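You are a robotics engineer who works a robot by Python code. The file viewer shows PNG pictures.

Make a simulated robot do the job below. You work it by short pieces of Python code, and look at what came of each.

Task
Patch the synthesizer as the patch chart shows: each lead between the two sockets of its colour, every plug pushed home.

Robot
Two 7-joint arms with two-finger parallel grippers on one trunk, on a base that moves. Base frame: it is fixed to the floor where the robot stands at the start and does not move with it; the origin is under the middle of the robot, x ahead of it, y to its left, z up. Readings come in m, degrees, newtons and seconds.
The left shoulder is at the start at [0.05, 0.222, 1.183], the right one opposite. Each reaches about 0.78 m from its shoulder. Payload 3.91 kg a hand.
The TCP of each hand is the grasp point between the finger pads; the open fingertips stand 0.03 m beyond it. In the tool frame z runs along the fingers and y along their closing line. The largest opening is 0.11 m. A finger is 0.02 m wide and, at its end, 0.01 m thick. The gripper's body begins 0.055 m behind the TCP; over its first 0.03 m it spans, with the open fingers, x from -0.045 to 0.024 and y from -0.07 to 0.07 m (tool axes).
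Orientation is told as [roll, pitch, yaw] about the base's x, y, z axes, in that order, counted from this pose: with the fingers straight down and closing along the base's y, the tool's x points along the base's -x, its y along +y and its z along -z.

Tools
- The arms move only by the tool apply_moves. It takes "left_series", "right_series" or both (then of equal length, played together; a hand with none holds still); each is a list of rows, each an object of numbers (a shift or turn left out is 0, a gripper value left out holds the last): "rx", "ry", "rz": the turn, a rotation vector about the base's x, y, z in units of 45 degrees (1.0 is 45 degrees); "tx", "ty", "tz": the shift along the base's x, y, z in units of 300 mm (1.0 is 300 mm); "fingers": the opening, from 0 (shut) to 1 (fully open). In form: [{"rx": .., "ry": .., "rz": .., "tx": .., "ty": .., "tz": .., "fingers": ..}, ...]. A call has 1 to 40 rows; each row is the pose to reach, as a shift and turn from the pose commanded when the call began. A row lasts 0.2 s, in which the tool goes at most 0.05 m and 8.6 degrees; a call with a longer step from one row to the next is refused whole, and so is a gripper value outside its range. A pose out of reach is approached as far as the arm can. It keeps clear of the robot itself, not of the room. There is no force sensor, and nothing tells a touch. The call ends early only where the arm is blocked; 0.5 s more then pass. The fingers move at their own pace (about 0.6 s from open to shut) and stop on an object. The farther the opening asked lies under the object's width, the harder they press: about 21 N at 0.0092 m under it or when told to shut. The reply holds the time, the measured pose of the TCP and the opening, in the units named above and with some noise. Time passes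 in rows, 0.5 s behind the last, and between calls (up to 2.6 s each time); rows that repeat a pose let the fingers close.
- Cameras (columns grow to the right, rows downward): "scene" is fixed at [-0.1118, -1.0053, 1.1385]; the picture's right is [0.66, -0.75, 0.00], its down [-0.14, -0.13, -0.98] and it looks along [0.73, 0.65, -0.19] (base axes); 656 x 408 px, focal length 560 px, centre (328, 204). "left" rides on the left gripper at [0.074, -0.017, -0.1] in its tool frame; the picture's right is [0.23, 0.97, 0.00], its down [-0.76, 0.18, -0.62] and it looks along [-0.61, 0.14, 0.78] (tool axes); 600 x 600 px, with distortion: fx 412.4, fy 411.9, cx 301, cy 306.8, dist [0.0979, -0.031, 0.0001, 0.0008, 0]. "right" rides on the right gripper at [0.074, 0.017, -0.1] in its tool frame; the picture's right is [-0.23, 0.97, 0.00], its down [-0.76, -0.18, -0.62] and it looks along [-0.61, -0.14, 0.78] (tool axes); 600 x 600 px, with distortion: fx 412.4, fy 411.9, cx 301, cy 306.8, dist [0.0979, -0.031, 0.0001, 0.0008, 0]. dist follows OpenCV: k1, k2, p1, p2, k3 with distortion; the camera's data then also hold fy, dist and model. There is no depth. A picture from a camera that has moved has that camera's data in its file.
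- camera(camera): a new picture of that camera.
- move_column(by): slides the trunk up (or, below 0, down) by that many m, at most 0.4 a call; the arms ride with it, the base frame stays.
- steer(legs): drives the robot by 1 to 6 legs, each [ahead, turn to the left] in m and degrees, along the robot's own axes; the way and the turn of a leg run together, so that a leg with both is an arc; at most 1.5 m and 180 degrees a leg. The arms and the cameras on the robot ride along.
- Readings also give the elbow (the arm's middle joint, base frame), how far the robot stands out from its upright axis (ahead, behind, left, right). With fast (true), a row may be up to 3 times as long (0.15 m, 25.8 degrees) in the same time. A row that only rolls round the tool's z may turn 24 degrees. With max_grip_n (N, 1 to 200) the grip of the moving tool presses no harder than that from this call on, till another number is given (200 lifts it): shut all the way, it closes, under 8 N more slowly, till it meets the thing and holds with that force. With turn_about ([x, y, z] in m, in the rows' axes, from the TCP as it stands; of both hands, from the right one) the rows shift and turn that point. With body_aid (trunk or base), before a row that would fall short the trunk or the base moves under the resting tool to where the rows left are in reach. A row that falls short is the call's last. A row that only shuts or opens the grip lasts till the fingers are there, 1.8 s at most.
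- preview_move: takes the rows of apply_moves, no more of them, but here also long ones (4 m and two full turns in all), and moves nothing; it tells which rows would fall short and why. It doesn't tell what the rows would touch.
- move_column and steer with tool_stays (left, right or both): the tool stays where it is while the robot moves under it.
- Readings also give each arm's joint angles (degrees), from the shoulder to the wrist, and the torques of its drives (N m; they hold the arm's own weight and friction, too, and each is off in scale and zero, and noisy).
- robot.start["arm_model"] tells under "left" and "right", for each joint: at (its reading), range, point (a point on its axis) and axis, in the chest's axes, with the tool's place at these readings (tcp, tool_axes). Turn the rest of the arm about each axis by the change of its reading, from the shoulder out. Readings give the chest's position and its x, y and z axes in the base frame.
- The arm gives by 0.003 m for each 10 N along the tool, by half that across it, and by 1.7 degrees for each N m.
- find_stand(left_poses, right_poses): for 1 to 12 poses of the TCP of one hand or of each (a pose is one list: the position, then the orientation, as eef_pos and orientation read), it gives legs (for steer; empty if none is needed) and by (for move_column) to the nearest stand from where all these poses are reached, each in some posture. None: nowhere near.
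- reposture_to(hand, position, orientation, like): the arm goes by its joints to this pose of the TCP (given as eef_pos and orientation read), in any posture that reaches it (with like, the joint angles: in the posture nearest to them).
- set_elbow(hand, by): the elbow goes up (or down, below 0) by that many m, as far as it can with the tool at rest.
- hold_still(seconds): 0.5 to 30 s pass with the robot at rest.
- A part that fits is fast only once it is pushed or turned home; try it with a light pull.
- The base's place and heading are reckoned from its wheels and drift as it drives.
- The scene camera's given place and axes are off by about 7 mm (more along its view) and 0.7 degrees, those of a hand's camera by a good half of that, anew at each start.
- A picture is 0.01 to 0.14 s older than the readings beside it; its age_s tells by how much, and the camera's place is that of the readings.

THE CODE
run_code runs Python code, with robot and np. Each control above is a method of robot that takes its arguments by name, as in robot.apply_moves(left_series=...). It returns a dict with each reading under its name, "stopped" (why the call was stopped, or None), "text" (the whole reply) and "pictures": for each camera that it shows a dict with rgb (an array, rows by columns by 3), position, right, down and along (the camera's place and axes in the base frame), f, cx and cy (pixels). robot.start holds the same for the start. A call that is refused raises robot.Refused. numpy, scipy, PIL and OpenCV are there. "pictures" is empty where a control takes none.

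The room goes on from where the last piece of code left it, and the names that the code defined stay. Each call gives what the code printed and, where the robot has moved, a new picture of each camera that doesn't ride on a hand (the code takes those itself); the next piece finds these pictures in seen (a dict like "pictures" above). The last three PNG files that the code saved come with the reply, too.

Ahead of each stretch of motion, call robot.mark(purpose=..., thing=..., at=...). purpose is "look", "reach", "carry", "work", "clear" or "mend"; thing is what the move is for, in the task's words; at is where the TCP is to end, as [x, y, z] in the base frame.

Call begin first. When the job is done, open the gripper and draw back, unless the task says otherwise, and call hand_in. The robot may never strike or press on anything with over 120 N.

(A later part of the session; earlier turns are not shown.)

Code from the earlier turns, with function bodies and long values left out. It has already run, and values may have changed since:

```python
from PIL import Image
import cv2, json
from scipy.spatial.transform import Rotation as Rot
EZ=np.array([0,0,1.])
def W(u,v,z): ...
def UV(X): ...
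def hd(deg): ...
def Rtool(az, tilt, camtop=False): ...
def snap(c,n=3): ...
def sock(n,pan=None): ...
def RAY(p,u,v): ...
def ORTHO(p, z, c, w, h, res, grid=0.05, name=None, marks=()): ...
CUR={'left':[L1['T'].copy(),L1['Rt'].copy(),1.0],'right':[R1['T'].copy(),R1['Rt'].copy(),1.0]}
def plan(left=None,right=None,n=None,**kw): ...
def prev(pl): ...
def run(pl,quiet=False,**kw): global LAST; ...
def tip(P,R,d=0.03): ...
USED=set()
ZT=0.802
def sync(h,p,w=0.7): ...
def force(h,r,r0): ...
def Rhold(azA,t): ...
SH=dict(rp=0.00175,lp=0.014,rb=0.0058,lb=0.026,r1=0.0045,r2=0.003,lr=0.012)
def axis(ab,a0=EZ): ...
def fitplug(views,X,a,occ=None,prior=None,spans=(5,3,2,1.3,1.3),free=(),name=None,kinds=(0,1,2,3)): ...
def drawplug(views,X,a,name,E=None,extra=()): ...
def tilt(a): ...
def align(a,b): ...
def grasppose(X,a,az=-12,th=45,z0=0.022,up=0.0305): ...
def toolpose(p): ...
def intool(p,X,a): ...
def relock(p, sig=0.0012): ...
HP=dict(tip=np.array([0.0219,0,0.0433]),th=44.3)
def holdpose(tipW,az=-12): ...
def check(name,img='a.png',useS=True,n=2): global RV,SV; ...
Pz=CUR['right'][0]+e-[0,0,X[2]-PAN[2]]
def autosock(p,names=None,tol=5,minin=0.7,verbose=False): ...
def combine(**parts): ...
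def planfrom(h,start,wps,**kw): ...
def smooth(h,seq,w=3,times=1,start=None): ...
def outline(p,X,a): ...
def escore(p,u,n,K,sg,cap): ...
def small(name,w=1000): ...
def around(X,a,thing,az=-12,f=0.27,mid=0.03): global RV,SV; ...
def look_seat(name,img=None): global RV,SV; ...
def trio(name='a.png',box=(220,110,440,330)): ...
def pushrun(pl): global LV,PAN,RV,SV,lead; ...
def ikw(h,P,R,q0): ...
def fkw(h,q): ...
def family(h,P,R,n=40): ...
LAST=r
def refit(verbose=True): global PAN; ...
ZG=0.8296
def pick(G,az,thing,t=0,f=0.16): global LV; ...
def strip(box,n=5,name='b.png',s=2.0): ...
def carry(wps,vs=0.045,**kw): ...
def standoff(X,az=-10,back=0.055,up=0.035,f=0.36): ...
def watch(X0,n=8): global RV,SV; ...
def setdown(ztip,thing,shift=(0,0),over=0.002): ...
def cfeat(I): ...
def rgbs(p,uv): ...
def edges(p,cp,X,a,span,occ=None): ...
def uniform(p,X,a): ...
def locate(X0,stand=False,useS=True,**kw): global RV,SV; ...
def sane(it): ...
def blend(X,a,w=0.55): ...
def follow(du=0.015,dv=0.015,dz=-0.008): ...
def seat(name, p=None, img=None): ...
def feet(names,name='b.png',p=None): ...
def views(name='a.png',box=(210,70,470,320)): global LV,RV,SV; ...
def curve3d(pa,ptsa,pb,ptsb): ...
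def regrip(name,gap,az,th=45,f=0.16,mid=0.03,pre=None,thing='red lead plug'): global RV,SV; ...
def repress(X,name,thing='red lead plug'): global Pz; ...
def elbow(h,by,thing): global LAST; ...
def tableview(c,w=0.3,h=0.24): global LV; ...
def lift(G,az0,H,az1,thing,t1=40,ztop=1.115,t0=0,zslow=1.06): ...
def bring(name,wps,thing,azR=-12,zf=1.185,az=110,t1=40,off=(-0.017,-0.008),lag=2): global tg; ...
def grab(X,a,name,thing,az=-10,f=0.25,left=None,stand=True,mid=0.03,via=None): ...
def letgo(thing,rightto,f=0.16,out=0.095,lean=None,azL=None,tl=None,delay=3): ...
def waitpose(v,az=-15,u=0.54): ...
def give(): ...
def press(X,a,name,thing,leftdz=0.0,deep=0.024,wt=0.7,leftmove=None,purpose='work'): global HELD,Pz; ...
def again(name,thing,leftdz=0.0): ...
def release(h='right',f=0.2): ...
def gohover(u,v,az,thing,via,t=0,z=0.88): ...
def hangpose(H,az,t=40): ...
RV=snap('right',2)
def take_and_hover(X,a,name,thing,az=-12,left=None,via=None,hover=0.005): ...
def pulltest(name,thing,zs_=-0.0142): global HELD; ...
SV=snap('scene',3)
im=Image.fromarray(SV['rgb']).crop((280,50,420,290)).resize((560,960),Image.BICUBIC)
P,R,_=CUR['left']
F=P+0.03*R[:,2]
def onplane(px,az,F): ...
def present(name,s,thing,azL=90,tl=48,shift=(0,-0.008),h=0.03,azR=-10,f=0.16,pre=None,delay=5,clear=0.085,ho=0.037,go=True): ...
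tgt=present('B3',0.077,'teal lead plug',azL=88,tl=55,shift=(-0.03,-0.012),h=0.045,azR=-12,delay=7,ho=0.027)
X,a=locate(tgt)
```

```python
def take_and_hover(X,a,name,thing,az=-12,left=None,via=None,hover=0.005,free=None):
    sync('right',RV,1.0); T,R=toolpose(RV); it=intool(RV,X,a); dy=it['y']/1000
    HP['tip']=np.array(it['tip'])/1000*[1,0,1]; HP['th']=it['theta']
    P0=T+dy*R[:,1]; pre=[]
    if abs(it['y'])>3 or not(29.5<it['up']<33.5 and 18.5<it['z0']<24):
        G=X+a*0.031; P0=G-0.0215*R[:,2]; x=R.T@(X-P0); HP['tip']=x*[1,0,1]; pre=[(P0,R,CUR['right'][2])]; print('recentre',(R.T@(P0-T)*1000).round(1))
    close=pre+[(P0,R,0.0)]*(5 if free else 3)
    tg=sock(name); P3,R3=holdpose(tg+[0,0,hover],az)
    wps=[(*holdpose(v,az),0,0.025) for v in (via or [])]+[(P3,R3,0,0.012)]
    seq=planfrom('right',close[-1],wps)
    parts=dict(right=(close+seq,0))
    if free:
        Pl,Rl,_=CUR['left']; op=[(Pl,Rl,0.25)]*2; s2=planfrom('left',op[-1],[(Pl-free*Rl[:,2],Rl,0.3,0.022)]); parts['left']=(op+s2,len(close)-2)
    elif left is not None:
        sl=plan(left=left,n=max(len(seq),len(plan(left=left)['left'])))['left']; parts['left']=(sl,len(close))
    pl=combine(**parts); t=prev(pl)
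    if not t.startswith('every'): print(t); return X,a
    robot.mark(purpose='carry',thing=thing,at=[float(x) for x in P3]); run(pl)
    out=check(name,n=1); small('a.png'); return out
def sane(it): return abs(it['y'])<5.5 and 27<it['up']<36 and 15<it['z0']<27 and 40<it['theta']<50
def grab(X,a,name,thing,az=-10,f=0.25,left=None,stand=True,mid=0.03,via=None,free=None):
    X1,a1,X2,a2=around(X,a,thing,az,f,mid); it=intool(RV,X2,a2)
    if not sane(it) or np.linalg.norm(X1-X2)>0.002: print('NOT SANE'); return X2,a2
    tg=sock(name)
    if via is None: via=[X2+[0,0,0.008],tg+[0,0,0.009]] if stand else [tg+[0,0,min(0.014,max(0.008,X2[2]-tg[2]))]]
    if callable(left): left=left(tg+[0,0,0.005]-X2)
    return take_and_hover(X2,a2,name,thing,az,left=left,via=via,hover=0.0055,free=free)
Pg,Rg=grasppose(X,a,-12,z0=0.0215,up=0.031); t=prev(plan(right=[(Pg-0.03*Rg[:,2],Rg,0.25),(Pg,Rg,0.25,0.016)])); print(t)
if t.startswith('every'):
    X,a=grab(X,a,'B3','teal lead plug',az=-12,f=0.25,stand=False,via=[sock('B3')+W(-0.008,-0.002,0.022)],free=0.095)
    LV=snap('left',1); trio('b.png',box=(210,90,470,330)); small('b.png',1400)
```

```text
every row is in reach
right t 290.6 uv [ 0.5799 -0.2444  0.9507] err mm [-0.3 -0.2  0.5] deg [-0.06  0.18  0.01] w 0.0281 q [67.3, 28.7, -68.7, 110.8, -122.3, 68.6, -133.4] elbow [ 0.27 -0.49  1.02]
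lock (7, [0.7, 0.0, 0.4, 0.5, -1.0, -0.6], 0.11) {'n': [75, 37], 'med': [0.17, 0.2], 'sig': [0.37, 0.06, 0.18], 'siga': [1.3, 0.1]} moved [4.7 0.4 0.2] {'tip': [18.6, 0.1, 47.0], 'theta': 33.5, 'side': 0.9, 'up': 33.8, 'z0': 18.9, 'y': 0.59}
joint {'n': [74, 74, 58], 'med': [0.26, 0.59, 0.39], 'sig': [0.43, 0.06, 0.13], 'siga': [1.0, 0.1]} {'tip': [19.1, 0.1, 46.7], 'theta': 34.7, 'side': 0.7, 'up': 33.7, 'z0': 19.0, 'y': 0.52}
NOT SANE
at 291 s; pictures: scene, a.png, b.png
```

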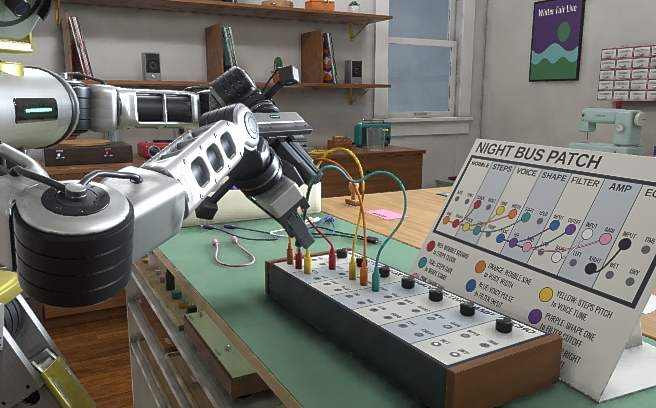

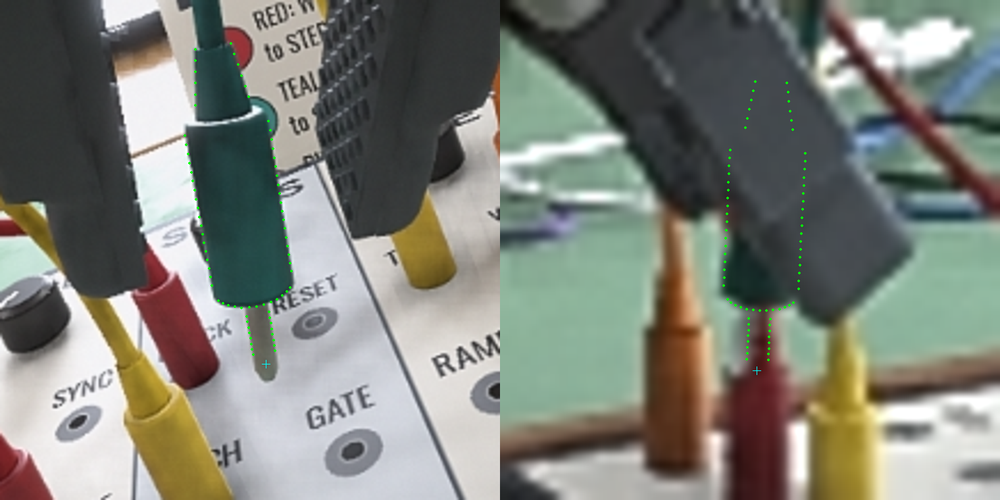

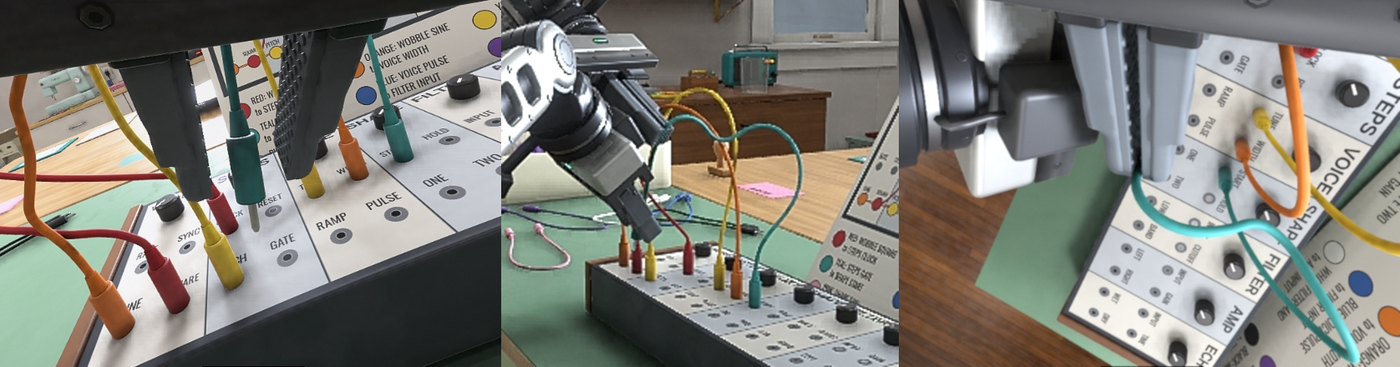

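```python
Xp=W(0.5887,-0.2316,0.904); ap=axis([np.tan(np.radians(8.2)),np.tan(np.radians(-13.1))]); print(tilt(ap))
RV=snap('right',3); SV=snap('scene',3); autosock(RV); print(relock(RV)); T,R=toolpose(RV)
X1,a1,info=fitplug([RV],Xp,ap,occ=(T,R,LAST['right_width']+0.002),spans=(4,2,1.3,1.3),prior=lambda X,a:np.r_[(X-Xp)/0.001,(a-ap)/0.03])
print(info,UV(X1-Xp)*1000,tilt(a1),intool(RV,X1,a1))
drawplug([RV,SV],X1,a1,'a.png'); small('a.png')
```

```text
[  8.2 -13.1]
(7, [0.7, 0.0, 0.4, 0.5, -1.0, -0.6], 0.11)
{'n': [74], 'med': [0.09], 'sig': [0.69, 0.08, 0.26], 'siga': [1.4, 0.1]} [0.2208 0.3848 0.4287] [  7.4 -13.3] {'tip': [22.1, 0.6, 44.2], 'theta': 44.1, 'side': -0.3, 'up': 31.7, 'z0': 21.4, 'y': 0.4}
at 291 s; pictures: a.png
```

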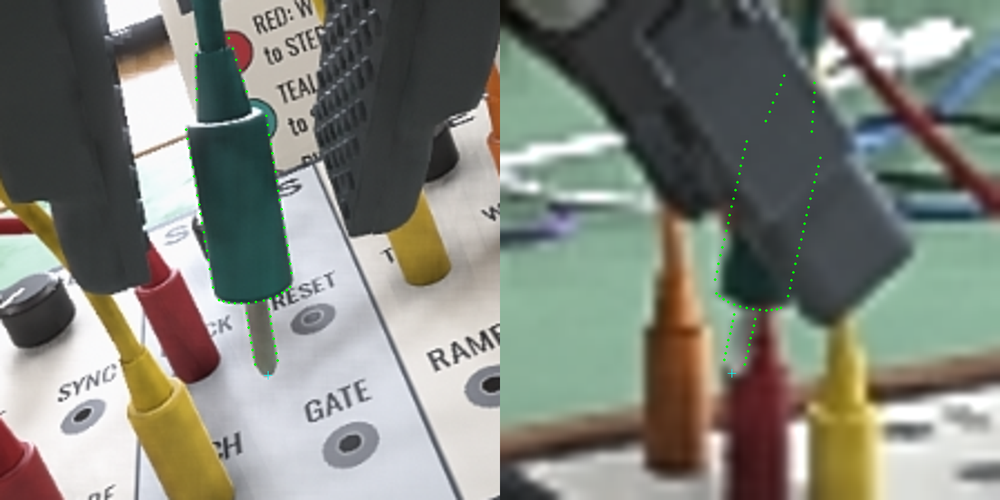

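```python
def around(X,a,thing,az=-12,f=0.27,mid=0.03):
    global RV,SV,R_prev,S_prev
    sync('right',RV,1.0); Pg,Rg=grasppose(X,a,az,z0=0.0215,up=0.031)
    pl=plan(right=[(Pg-mid*Rg[:,2],Rg,f),(Pg,Rg,f,0.016)]); t=prev(pl)
    if not t.startswith('every'): print(t); raise RuntimeError('reach')
    robot.mark(purpose='reach',thing=thing,at=[float(x) for x in Pg]); run(pl)
    R_prev,S_prev=RV,SV
    RV=snap('right',2);SV=snap('scene',2); autosock(RV); rl=relock(RV); T,R=toolpose(RV); occ=(T,R,LAST['right_width']+0.002)
    best=None
    for dy in (0,-0.003,0.003):
        Xs=X+dy*R[:,1]
        X1,a1,info=fitplug([RV],Xs,a,occ=occ,spans=(8,4,2,1.3,1.3),prior=lambda Y,b:np.r_[(Y-Xs)/0.002,(b-a)/0.04])
        sc_=escore(RV,*outline(RV,X1,a1),0.8,25)
        if best is None or sc_>best[0]+0.02: best=(sc_,X1,a1,info)
    _,X1,a1,info=best; print('lock',rl,info,'moved',(UV(X1-X)*1000).round(1),intool(RV,X1,a1))
    X2,a2,info=fitplug([RV,SV],X1,a1,occ=occ,spans=(2,1.3,1.3),prior=lambda Y,b:np.r_[(Y-X1)/0.001,(b-a1)/0.025]); print('joint',info,intool(RV,X2,a2))
    drawplug([RV,SV],X2,a2,'a.png'); small('a.png')
    return X1,a1,X2,a2
X,a=take_and_hover(X1,a1,'B3','teal lead plug',-12,via=[sock('B3')+W(-0.008,-0.002,0.022)],hover=0.0055,free=0.095)
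LV=snap('left',1); trio('b.png',box=(210,90,470,330)); small('b.png',1400)
```

```text
right t 293.6 uv [ 0.6079 -0.2369  0.9122] err mm [-0.9 -0.4 -0.9] deg [0.16 0.07 0.14] w 0.0106 q [66.1, 23.3, -77.2, 107.0, -141.5, 67.1, -132.3] elbow [ 0.28 -0.47  1.01]
left t 293.6 uv [ 0.569  -0.1732  1.0941] err mm [-1.2  1.5 -0.1] deg [-0.1   0.12  0.34] w 0.0331 q [94.5, 54.3, -75.3, 132.1, -110.2, 57.7, 42.9] elbow [0.59 0.25 1.14]
lock (6, [1.4, 1.0, 1.1, 0.4, -0.0, 0.7], 0.13) {'n': [51, 35], 'med': [0.16, 0.14], 'sig': [0.24, 0.05, 0.14], 'siga': [0.9, 0.1]}
tip-socket mm [-0.16 -0.35  4.73] pred [-0.07 -0.78  4.06] tilt [-0.  -0.2] {'tip': [21.7, 0.4, 43.7], 'theta': 44.1, 'side': -0.2, 'up': 31.1, 'z0': 21.4, 'y': 0.35}
at 294 s; pictures: scene, a.png, b.png
```

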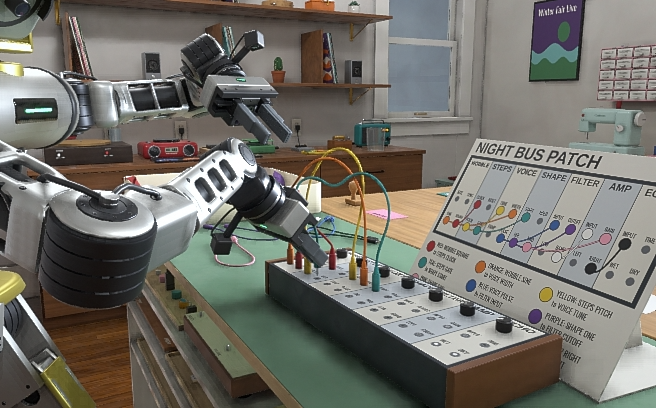

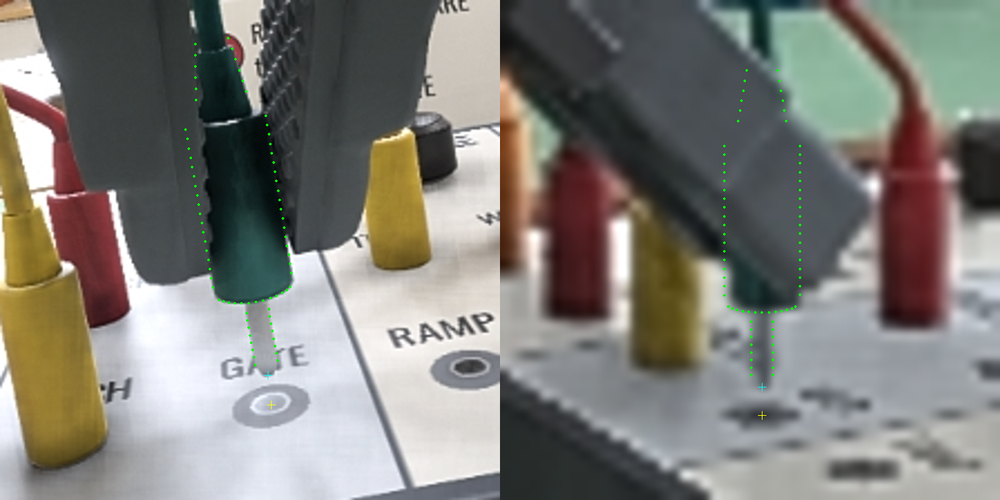

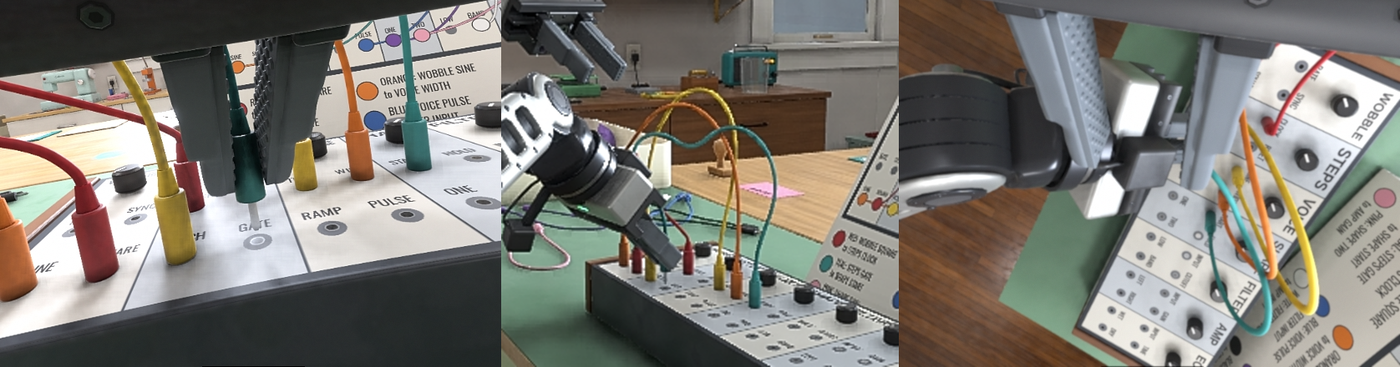

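```python
def press(X,a,name,thing,leftdz=0.0,deep=0.024,wt=0.7,leftmove=None,purpose='work'):
    global Pz,HELD
    r0=LAST; s=sock(name); P,R,_=CUR['right']; T,_R=toolpose(RV); HELD=False
    Q=Rot.from_rotvec(wt*Rot.from_matrix(align(a,EZ)).as_rotvec()).as_matrix(); R2=Q@R
    arm=T-X; Pz=P+(Q@arm-arm)+(s-X); h=X[2]-s[2]; bias=T[2]-P[2]
    zs=[min(h,0.0025)]+([0.0015] if np.linalg.norm((s-X)[:2])>0.0012 else [])+[-0.001,-0.005,-0.010,-0.015,-0.020,-deep]
    if h>0.0075: zs=[h-0.003]+zs
    seq=[(Pz+[0,0,z],R2,0.0) for z in zs]; parts=dict(right=(seq,0))
    if leftdz or leftmove is not None: parts['left']=(plan(left=[(CUR['left'][0]-[0,0,leftdz]+(0 if leftmove is None else leftmove),None,0)],n=len(seq)-2)['left'],0)
    robot.mark(purpose=purpose,thing=thing,at=[float(x) for x in Pz-[0,0,0.014]])
    r=run(combine(**parts),quiet=True); USED.add(name); st,n=look_seat(name); z0=RV['T'][2]+RV['dv'][2]; zs_=z0-bias-Pz[2]; print('pressed: force',force('right',r,r0).round(1),'seat',st,n,'z',round(zs_*1000,1),'stopped',r['stopped'])
    feet([name],'b.png'); A=np.array(Image.open('b.png'))
    if st is not None and min(abs(x) for x in st[1])<0.55 and zs_<-0.0125 and not r['stopped']:
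        zp=np.clip(zs_,-0.0150,-0.013)+0.003
        r=run(plan(right=[(Pz+[0,0,zp],None,0,0.005)]),quiet=True); st2,n=look_seat(name); z1=RV['T'][2]+RV['dv'][2]; gv=z1-bias-CUR['right'][0][2]
        HELD=bool(st2 is not None and min(abs(x) for x in st2[1])<0.55 and gv<-0.0015); print('pulled: give',round(gv*1000,1),'rise',round((z1-z0)*1000,1),'seat',st2,n,'HELD',HELD); st=st2
    feet([name],'b.png'); B=np.array(Image.open('b.png'))
    drawplug([RV,SV],s-EZ*SH['lp'],EZ,'a.png'); small('a.png',520); C=np.array(Image.open('a.png').convert('RGB'))
    Image.fromarray(np.hstack([A,B,C[:260]])).save('a.png'); import os; os.remove('b.png'); return st
X,a=blend(X,a,0.7); st=press(X,a,'B3','teal lead plug'); print(HELD)
```

```text
pressed: force [-4.  -2.8 14.9] seat (0.6, [-0.0, 0.6]) 4 z -14.1 stopped None
pulled: give -2.5 rise 0.5 seat (0.1, [0.1]) 5 HELD True
True
at 296 s; pictures: scene, a.png
```

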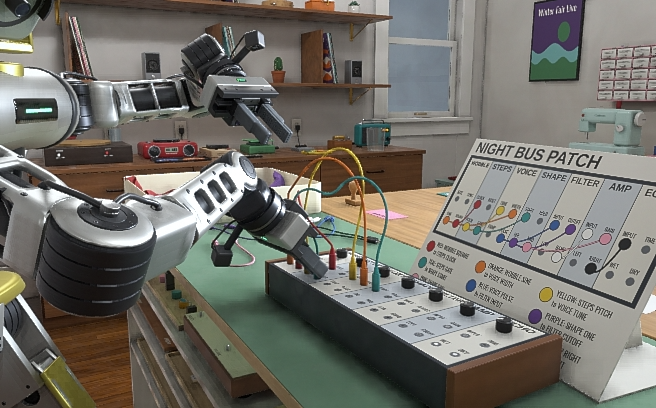

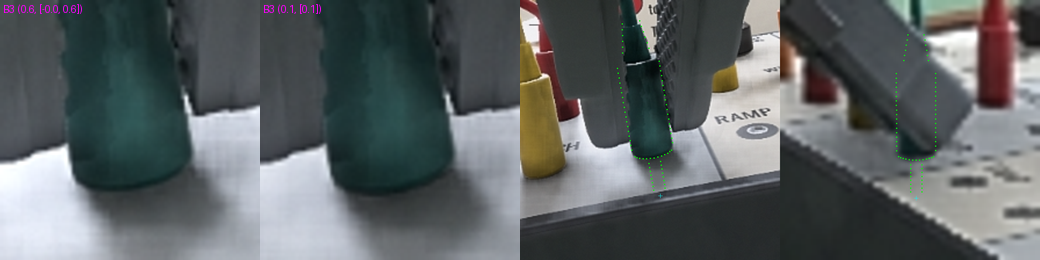

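```python
HD=0.04
SV=snap('scene',4)
Image.fromarray(SV['rgb']).crop((180,190,400,280)).resize((1320,540),Image.BICUBIC).save('a.png')
for t in (0,15,25,35):
    R=Rtool(25,t); wps=[(tip(W(0.62,-0.02,1.10),Rhold(75,30)),Rhold(75,30),0.3),(tip(W(0.78,0.2,1.0),Rhold(45,0)),Rhold(45,0),0.3),(tip(W(0.90,0.29,0.88),R),R,0.3),(tip(W(0.90,0.29,0.805),R),R,0.3)]
    pl=plan(left=wps); print(t,len(pl['left']),prev(pl)[:300])
```

```text
0 23 left hand would fall short: row 20, 21, 22, 23 (row 20: the arm is stretched; short by 0.021 m and 1.0 degrees; no clear posture reaches the last pose from here; it does with the base 0.1 m ahead and 0.0 to the left and the trunk moved by -0.15; it does with the tool turned by [13.0, -27.0, 0.0] deg
15 23 every row is in reach
25 23 every row is in reach
35 23 every row is in reach
at 296 s; pictures: scene, a.png
```

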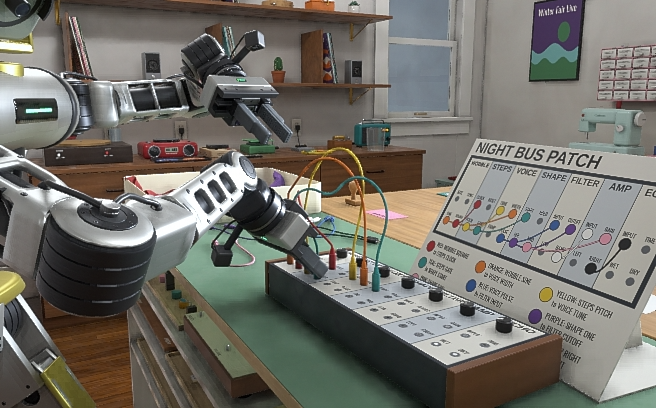

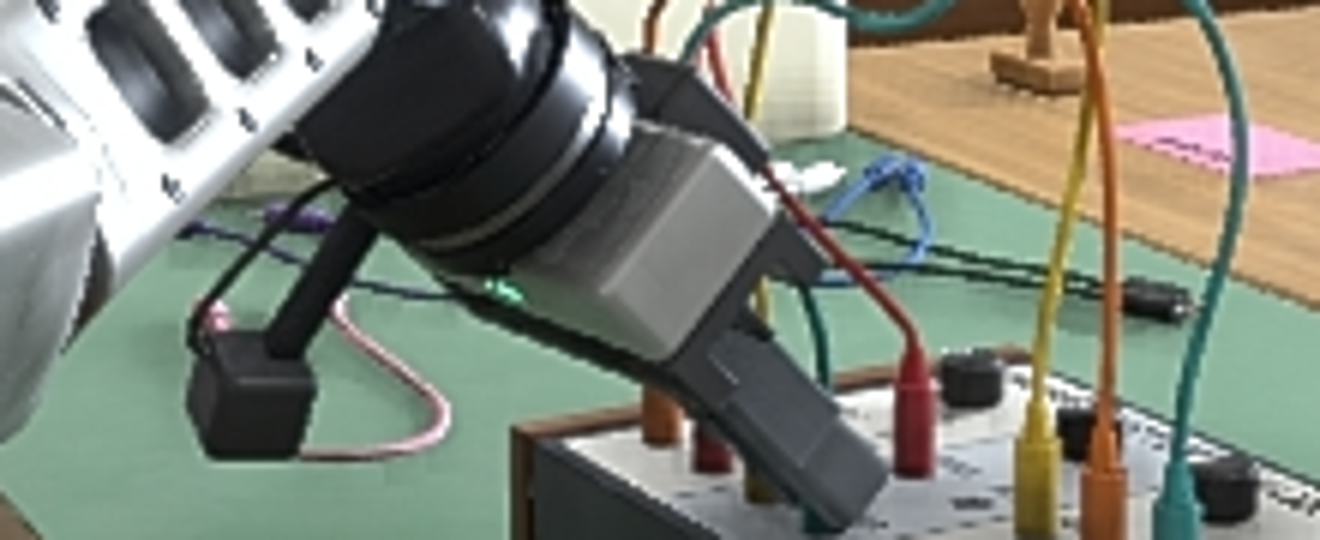

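```python
def nextlead(thing,rightto,u,v,az,via,t=0,z=0.88,f=0.16,delay=4,old='',go=True):
    rel=release(f=f); P,R,_=rel[-1]
    back=planfrom('right',rel[-1],[(P-0.05*R[:,2],None,f,0.02)]+rightto)
    Rl=Rtool(az,t); wps=[(tip(W(*w[:3]),Rhold(*w[3:])),Rhold(*w[3:]),0.3) for w in via]+[(tip(W(u,v,z),Rl),Rl,0.3)]
    sl=plan(left=wps)['left']; pl=combine(right=(rel+back,0),left=(sl,delay)); tt=prev(pl)
    if not tt.startswith('every') or not go: print(tt); return False
    robot.mark(purpose='reach',thing=thing,at=[float(x) for x in sl[-1][0]]); run(pl); return True
ok=nextlead('blue lead',[waitpose(-0.30,-14,0.545),waitpose(-0.42,-17,0.55)],0.895,0.285,25,[(0.62,-0.02,1.10,75,30),(0.78,0.2,1.0,45,0)],t=18)
if ok: tableview((0.90,0.28),0.34,0.30)
```

```text
right t 301.6 uv [ 0.5287 -0.4205  0.9699] err mm [-0.1  0.6 -1.3] deg [0.22 0.25 0.14] w 0.0397 q [67.5, 57.5, -66.3, 117.9, -119.5, 59.5, -149.6] elbow [ 0.14 -0.55  1.06]
left t 301.6 uv [0.8865 0.2786 0.9099] err mm [-2.   0.1  1.4] deg [-0.13  0.05 -0.13] w 0.0331 q [83.6, 64.6, -86.0, 51.8, -106.7, 78.1, -117.8] elbow [0.56 0.29 1.11]
at 302 s; pictures: scene, a.png
```

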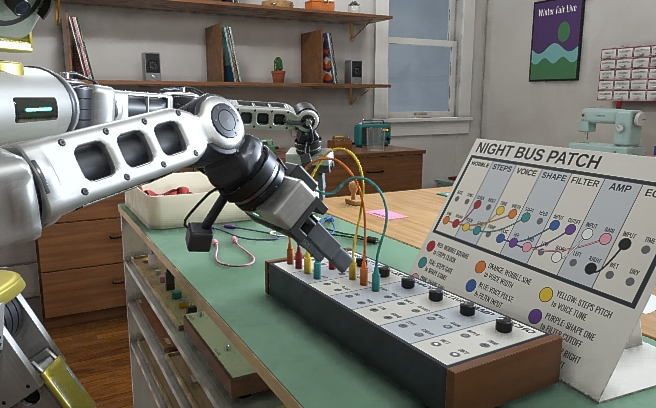

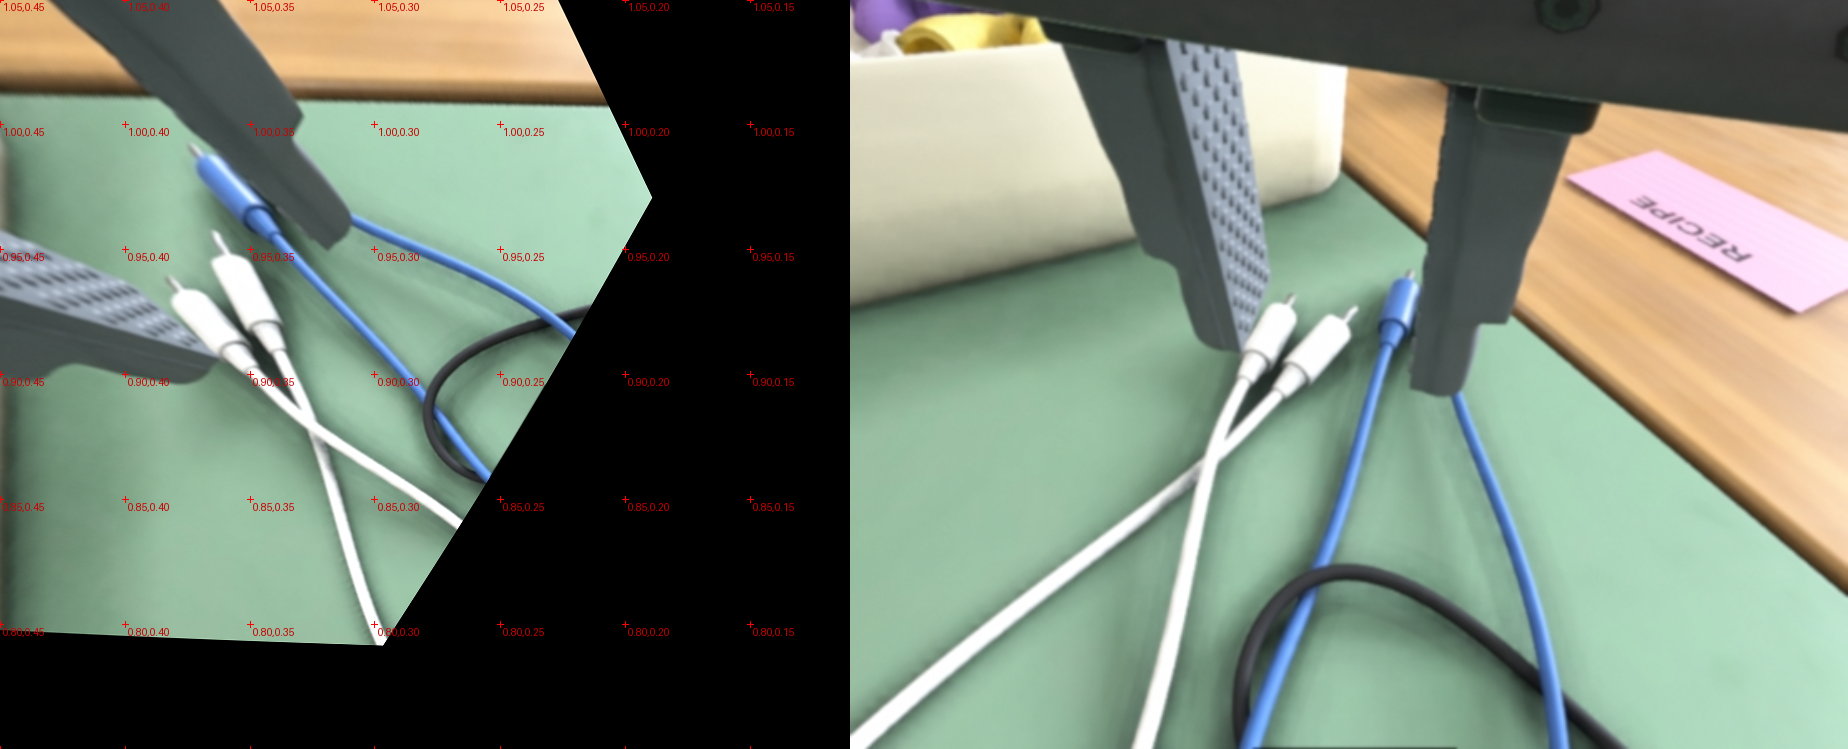

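```python
LV=snap('left',4)
Image.fromarray(LV['rgb'][::-1,::-1]).resize((1200,1200),Image.BICUBIC).save('a.png')
```

```text
at 302 s; pictures: a.png
```

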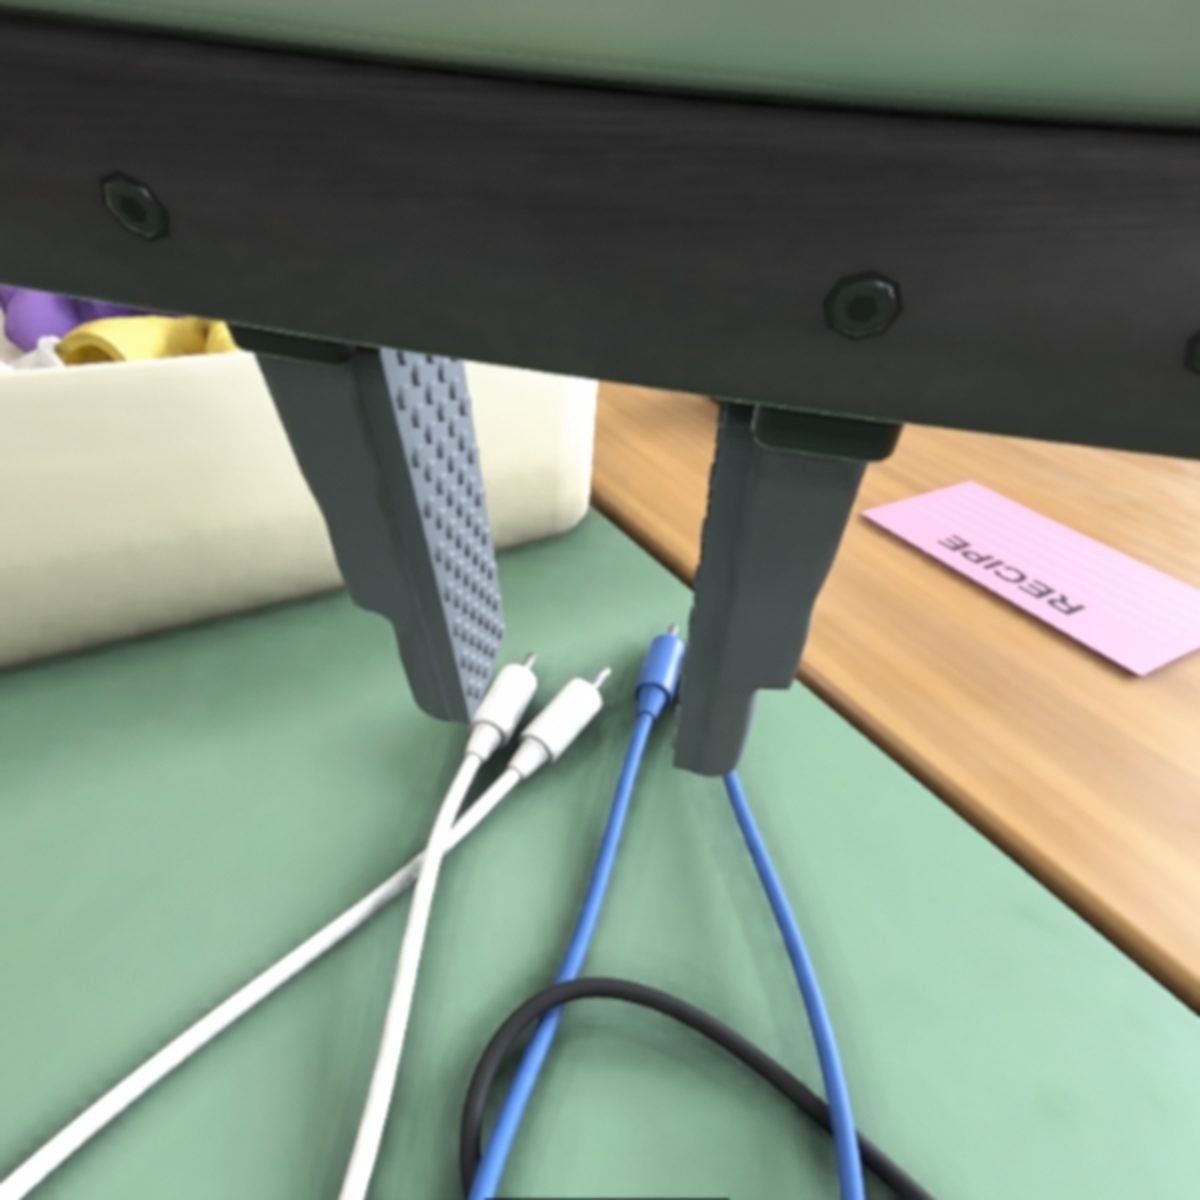

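```python
im=ORTHO(LV,ZT+0.002,(0.94,0.29),0.2,0.16,0.0002,grid=0.02); im.save('a.png')
print(ZT,ZG)
for az in (42,34,26):
  for t in (15,20,25,30):
    R=Rtool(az,t); g=W(0.942,0.261,ZG-0.03+0.009*np.sin(np.radians(t)))
    pl=plan(left=[(tip(g+[0,0,0.022],R),R,0.16),(tip(g,R),R,0.16,0.011)]); tt=prev(pl); print(az,t,tt[:110])
```

```text
0.802 0.8296
42 15 left hand would fall short: row 3, 4, 5, 6, 7 (row 3: the arm is stretched; short by 0.005 m and 1.0 degrees; 
42 20 left hand would fall short: row 4, 5, 6, 7 (row 4: joint 4 at its end (1 is at the shoulder); short by 0.013 m
42 25 left hand would fall short: row 5, 6, 7 (row 5: the arm is stretched; short by 0.015 m and 2.0 degrees; the la
42 30 left hand would fall short: row 6, 7 (row 6: joint 4 at its end (1 is at the shoulder); short by 0.009 m and 0
34 15 left hand would fall short: row 3, 4, 5, 6 (row 3: joint 4 at its end (1 is at the shoulder); short by 0.01 m 
34 20 left hand would fall short: row 4, 5, 6 (row 4: the arm is stretched; short by 0.014 m and 1.0 degrees; no cle
34 25 every row is in reach
34 30 every row is in reach
26 15 left hand would fall short: row 3, 4, 5, 6 (row 3: the arm is stretched; short by 0.005 m and 0.0 degrees; no 
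26 20 left hand would fall short: row 5, 6 (row 5: joint 4 at its end (1 is at the shoulder); short by 0.01 m and 0.
26 25 every row is in reach
26 30 every row is in reach
at 302 s; pictures: scene, a.png
```

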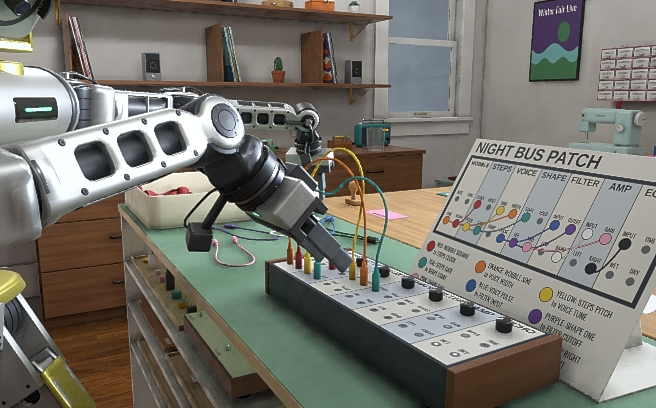

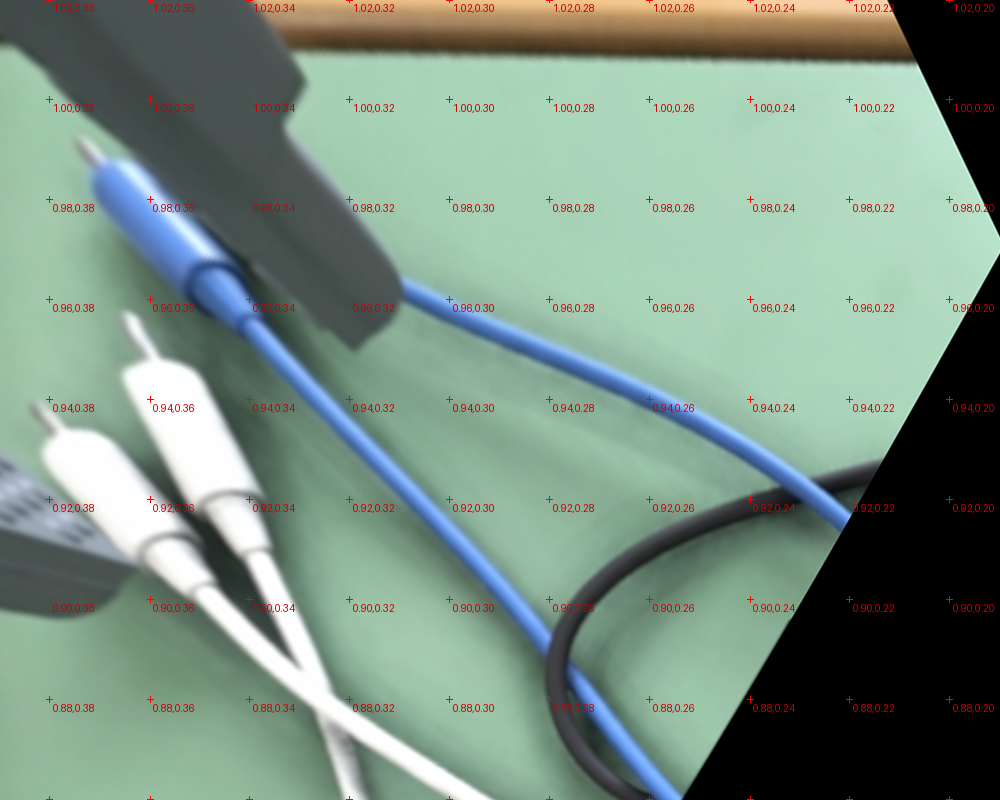

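```python
G=W(0.9405,0.2645,0)
w=pick(G,34,'blue lead',t=25)
print(LAST['left_joint angles'],UV(LAST['left_eef_pos']-CUR['left'][0])*1000)
```

```text
left t 303.2 uv [0.9316 0.2545 0.8316] err mm [-1.5  0.2  1. ] deg [-0.02 -0.13 -0.04] w 0.0182 q [75.8, 39.4, -87.1, 13.2, -109.1, 64.8, -117.4] elbow [0.6  0.18 1.06]
force [ 3.1 -1.3 -6.4]
width 0.003
[75.8, 39.4, -87.1, 13.2, -109.1, 64.8, -117.3] [-1.6251  0.2716  1.0072]
at 304 s; pictures: scene, a.png
```

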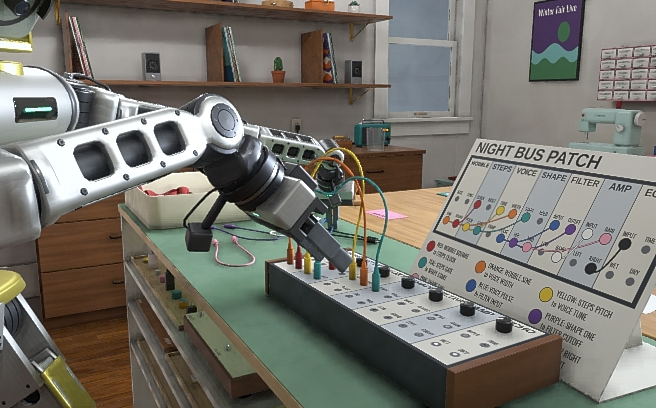

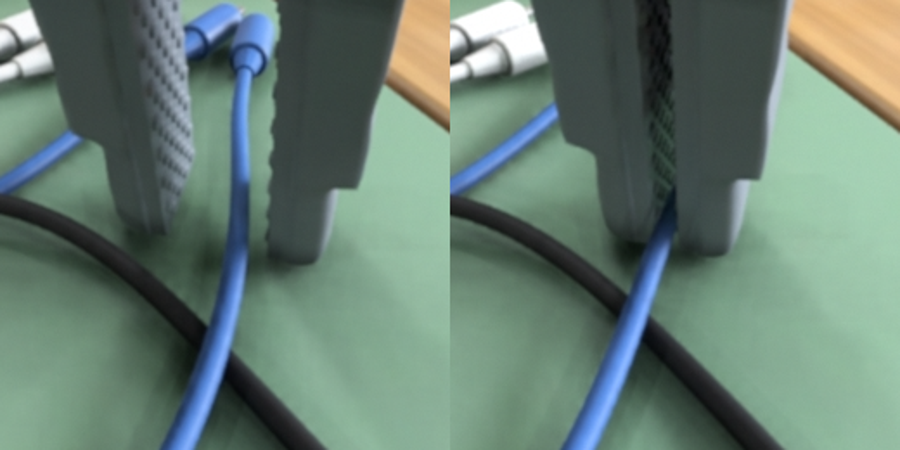

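```python
o,d=RAY(LV,299.6,330.7); E=o+d*(ZT+0.006-o[2])/d[2]; print('relief end',UV(E),'s',np.linalg.norm((E-G)[:2]))
ok=lift(G,34,(0.82,0.20),85,'blue lead',t1=25,ztop=1.115,t0=-25)
if ok:
    SV=snap('scene',3); LV=snap('left',1)
    A=cv2.resize(SV['rgb'][60:290,200:430],(800,800),interpolation=cv2.INTER_CUBIC); B=cv2.resize(LV['rgb'][::-1,::-1],(800,800)); Image.fromarray(np.hstack([A,B])).save('a.png')
```

```text
relief end [0.9679 0.3234 0.808 ] s 0.06493890223362313
left t 309.3 uv [0.8064 0.2519 1.1434] err mm [0.  1.  1.2] deg [ 0.12  0.26 -0.13] w 0.003 q [107.3, 69.8, -67.9, 49.9, -86.5, 112.7, -60.1] elbow [0.54 0.32 1.17]
at 310 s; pictures: scene, a.png
```

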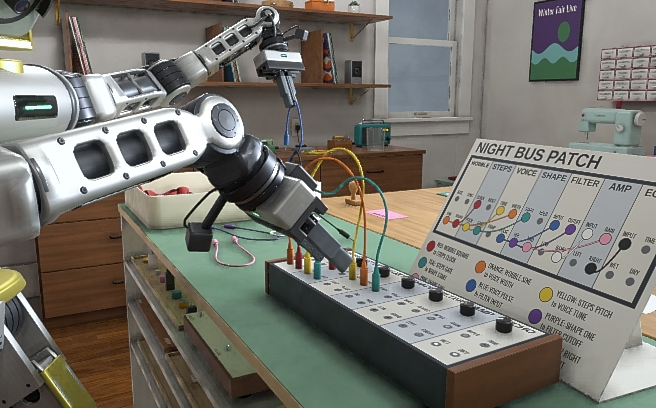

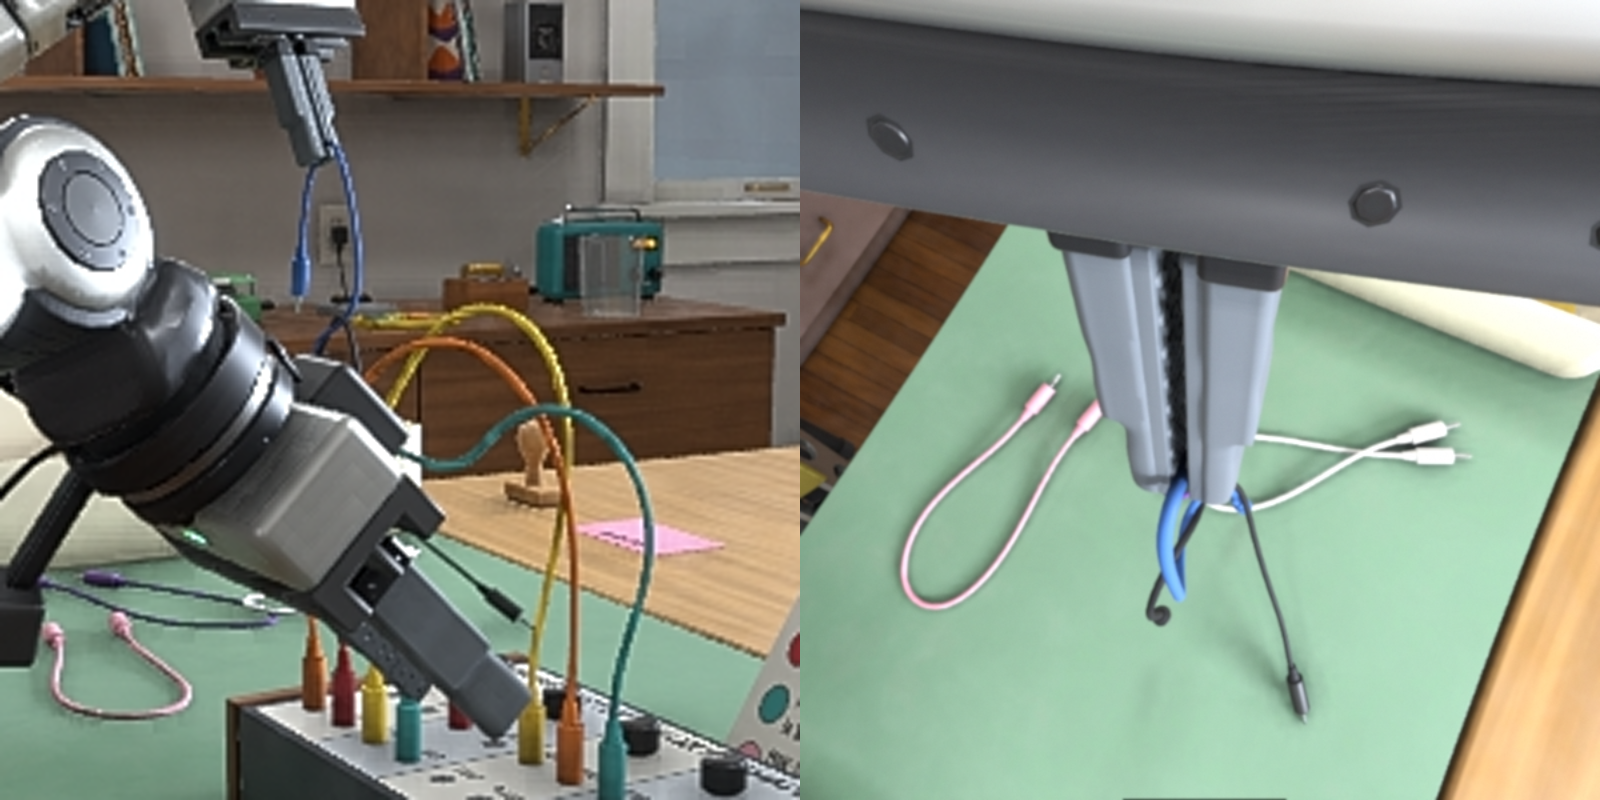

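```python
SV=snap('scene',4); LV=snap('left',4); RV=snap('right',2)
A=cv2.resize(LV['rgb'][::-1,::-1][330:570,210:450],(840,840),interpolation=cv2.INTER_CUBIC); B=cv2.resize(RV['rgb'][::-1,::-1],(840,840)); Image.fromarray(np.hstack([A,B])).save('a.png')
Image.fromarray(SV['rgb']).crop((250,90,370,260)).resize((720,1020),Image.BICUBIC).save('b.png')
```

```text
at 314 s; pictures: a.png, b.png
```

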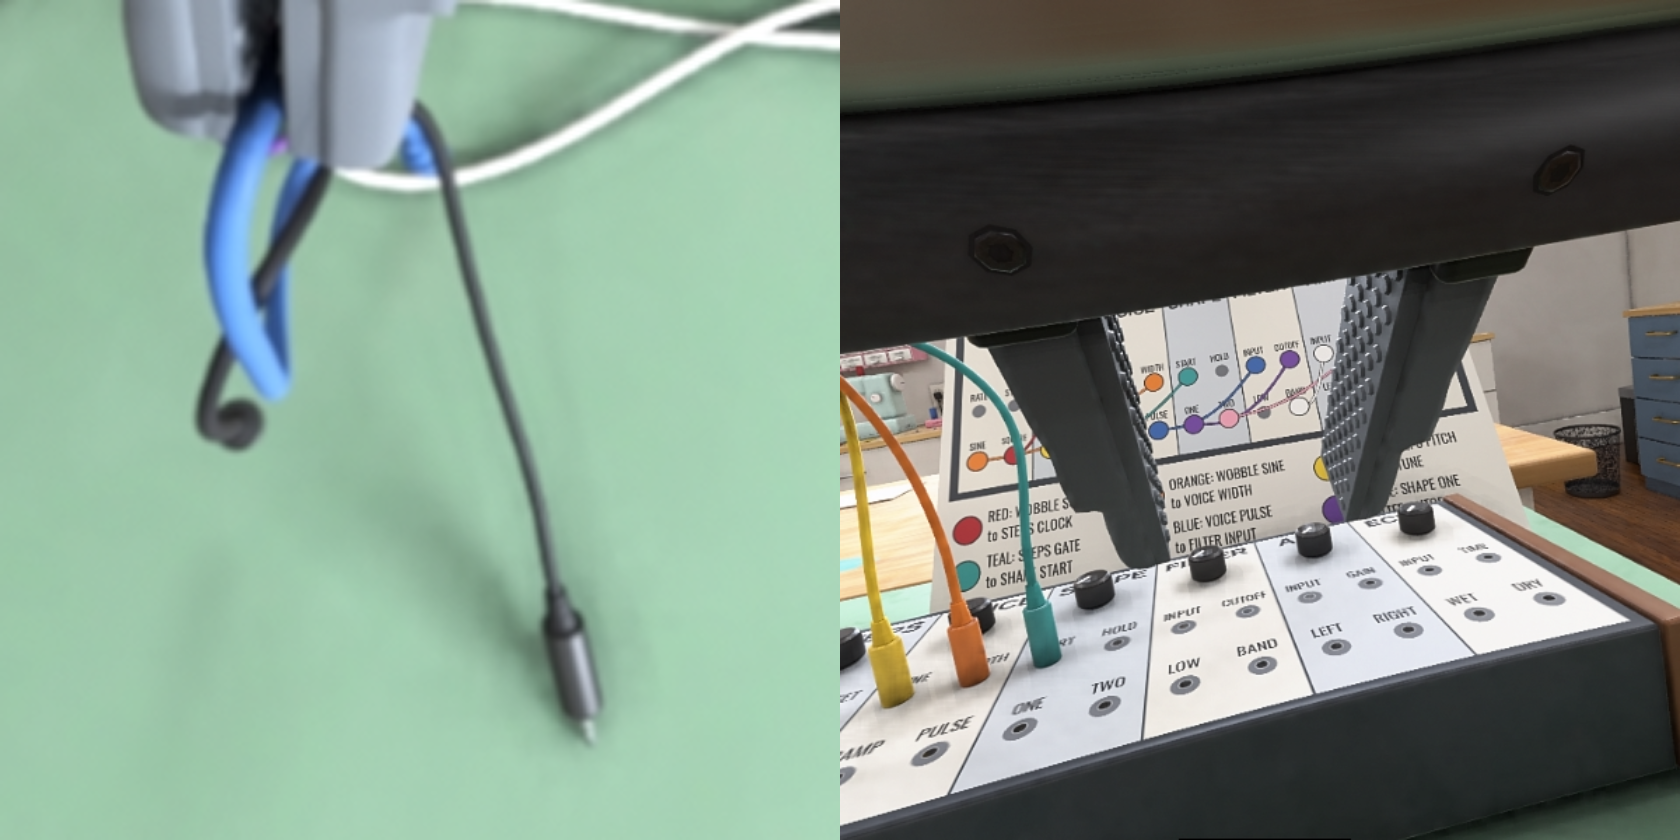

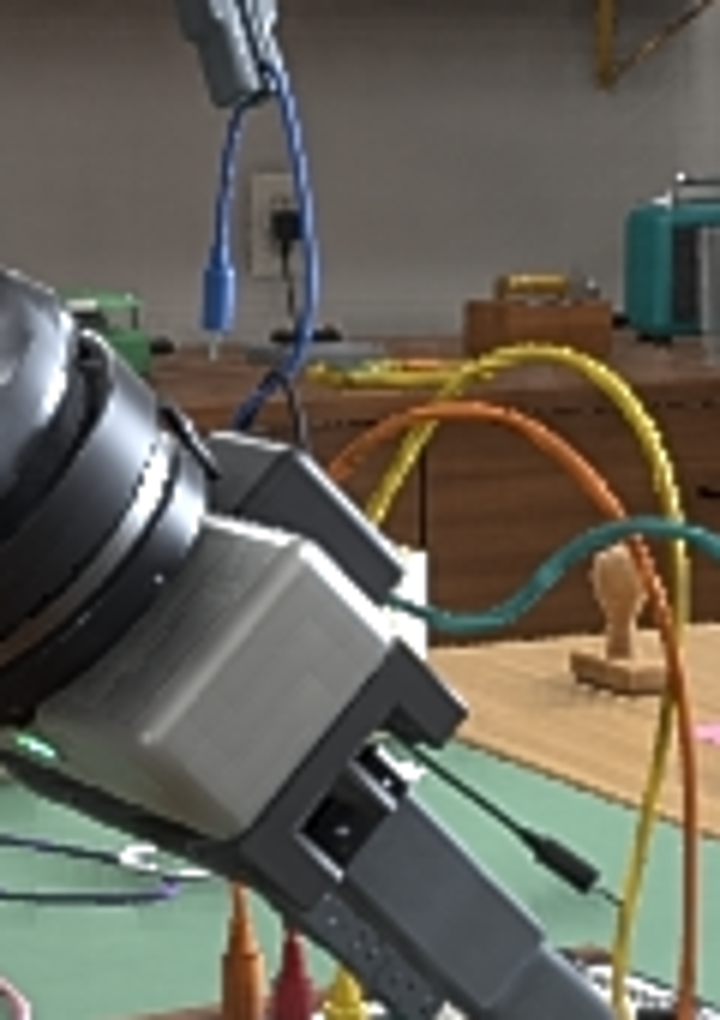

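```python
P,R,_=CUR['left']; F=P+0.03*R[:,2]; print(UV(F))
R1=Rhold(45,10); pl=plan(left=[(tip(W(0.82,0.19,1.185),R1),R1,0,0.009)]); t=prev(pl); print(len(pl['left']),t)
def tang():
    global SV,LV
    SV=snap('scene',1); LV=snap('left',1)
    A=cv2.resize(SV['rgb'][50:270,230:390],(582,800),interpolation=cv2.INTER_CUBIC); B=cv2.resize(LV['rgb'][::-1,::-1][200:,100:500],(800,800),interpolation=cv2.INTER_CUBIC); Image.fromarray(np.hstack([A,B])).save('a.png')
if t.startswith('every'):
    robot.mark(purpose='mend',thing='blue lead',at=[float(x) for x in pl['left'][-1][0]]); run(pl); tang()
```

```text
[0.8096 0.2386 1.115 ]
12 left hand would fall short: row 9, 10, 11, 12 (row 9: joint 3, 6 at its end (1 is at the shoulder); short by 0.007 m and 4.0 degrees; the last pose is in reach with the trunk moved by 0.05 m; with body_aid the robot looks for a place from which the rows are in reach)
at 314 s; pictures: scene
```

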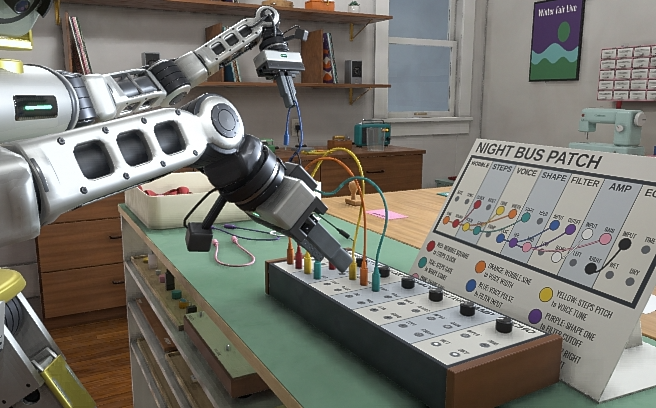

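```python
for az,t_,z in ((45,-10,1.185),(30,-20,1.185),(0,-25,1.185),(-15,-25,1.185),(100,30,1.185),(130,30,1.185),(30,-20,1.23)):
    R1=Rhold(az,t_); pl=plan(left=[(tip(W(0.815,0.20,z),R1),R1,0,0.009)]); print(az,t_,z,len(pl['left']),prev(pl)[:120])
```

```text
45 -10 1.185 12 every row is in reach
30 -20 1.185 12 every row is in reach
0 -25 1.185 16 every row is in reach
-15 -25 1.185 18 every row is in reach
100 30 1.185 11 every row is in reach
130 30 1.185 11 every row is in reach
30 -20 1.23 17 every row is in reach
at 314 s; pictures: scene
```

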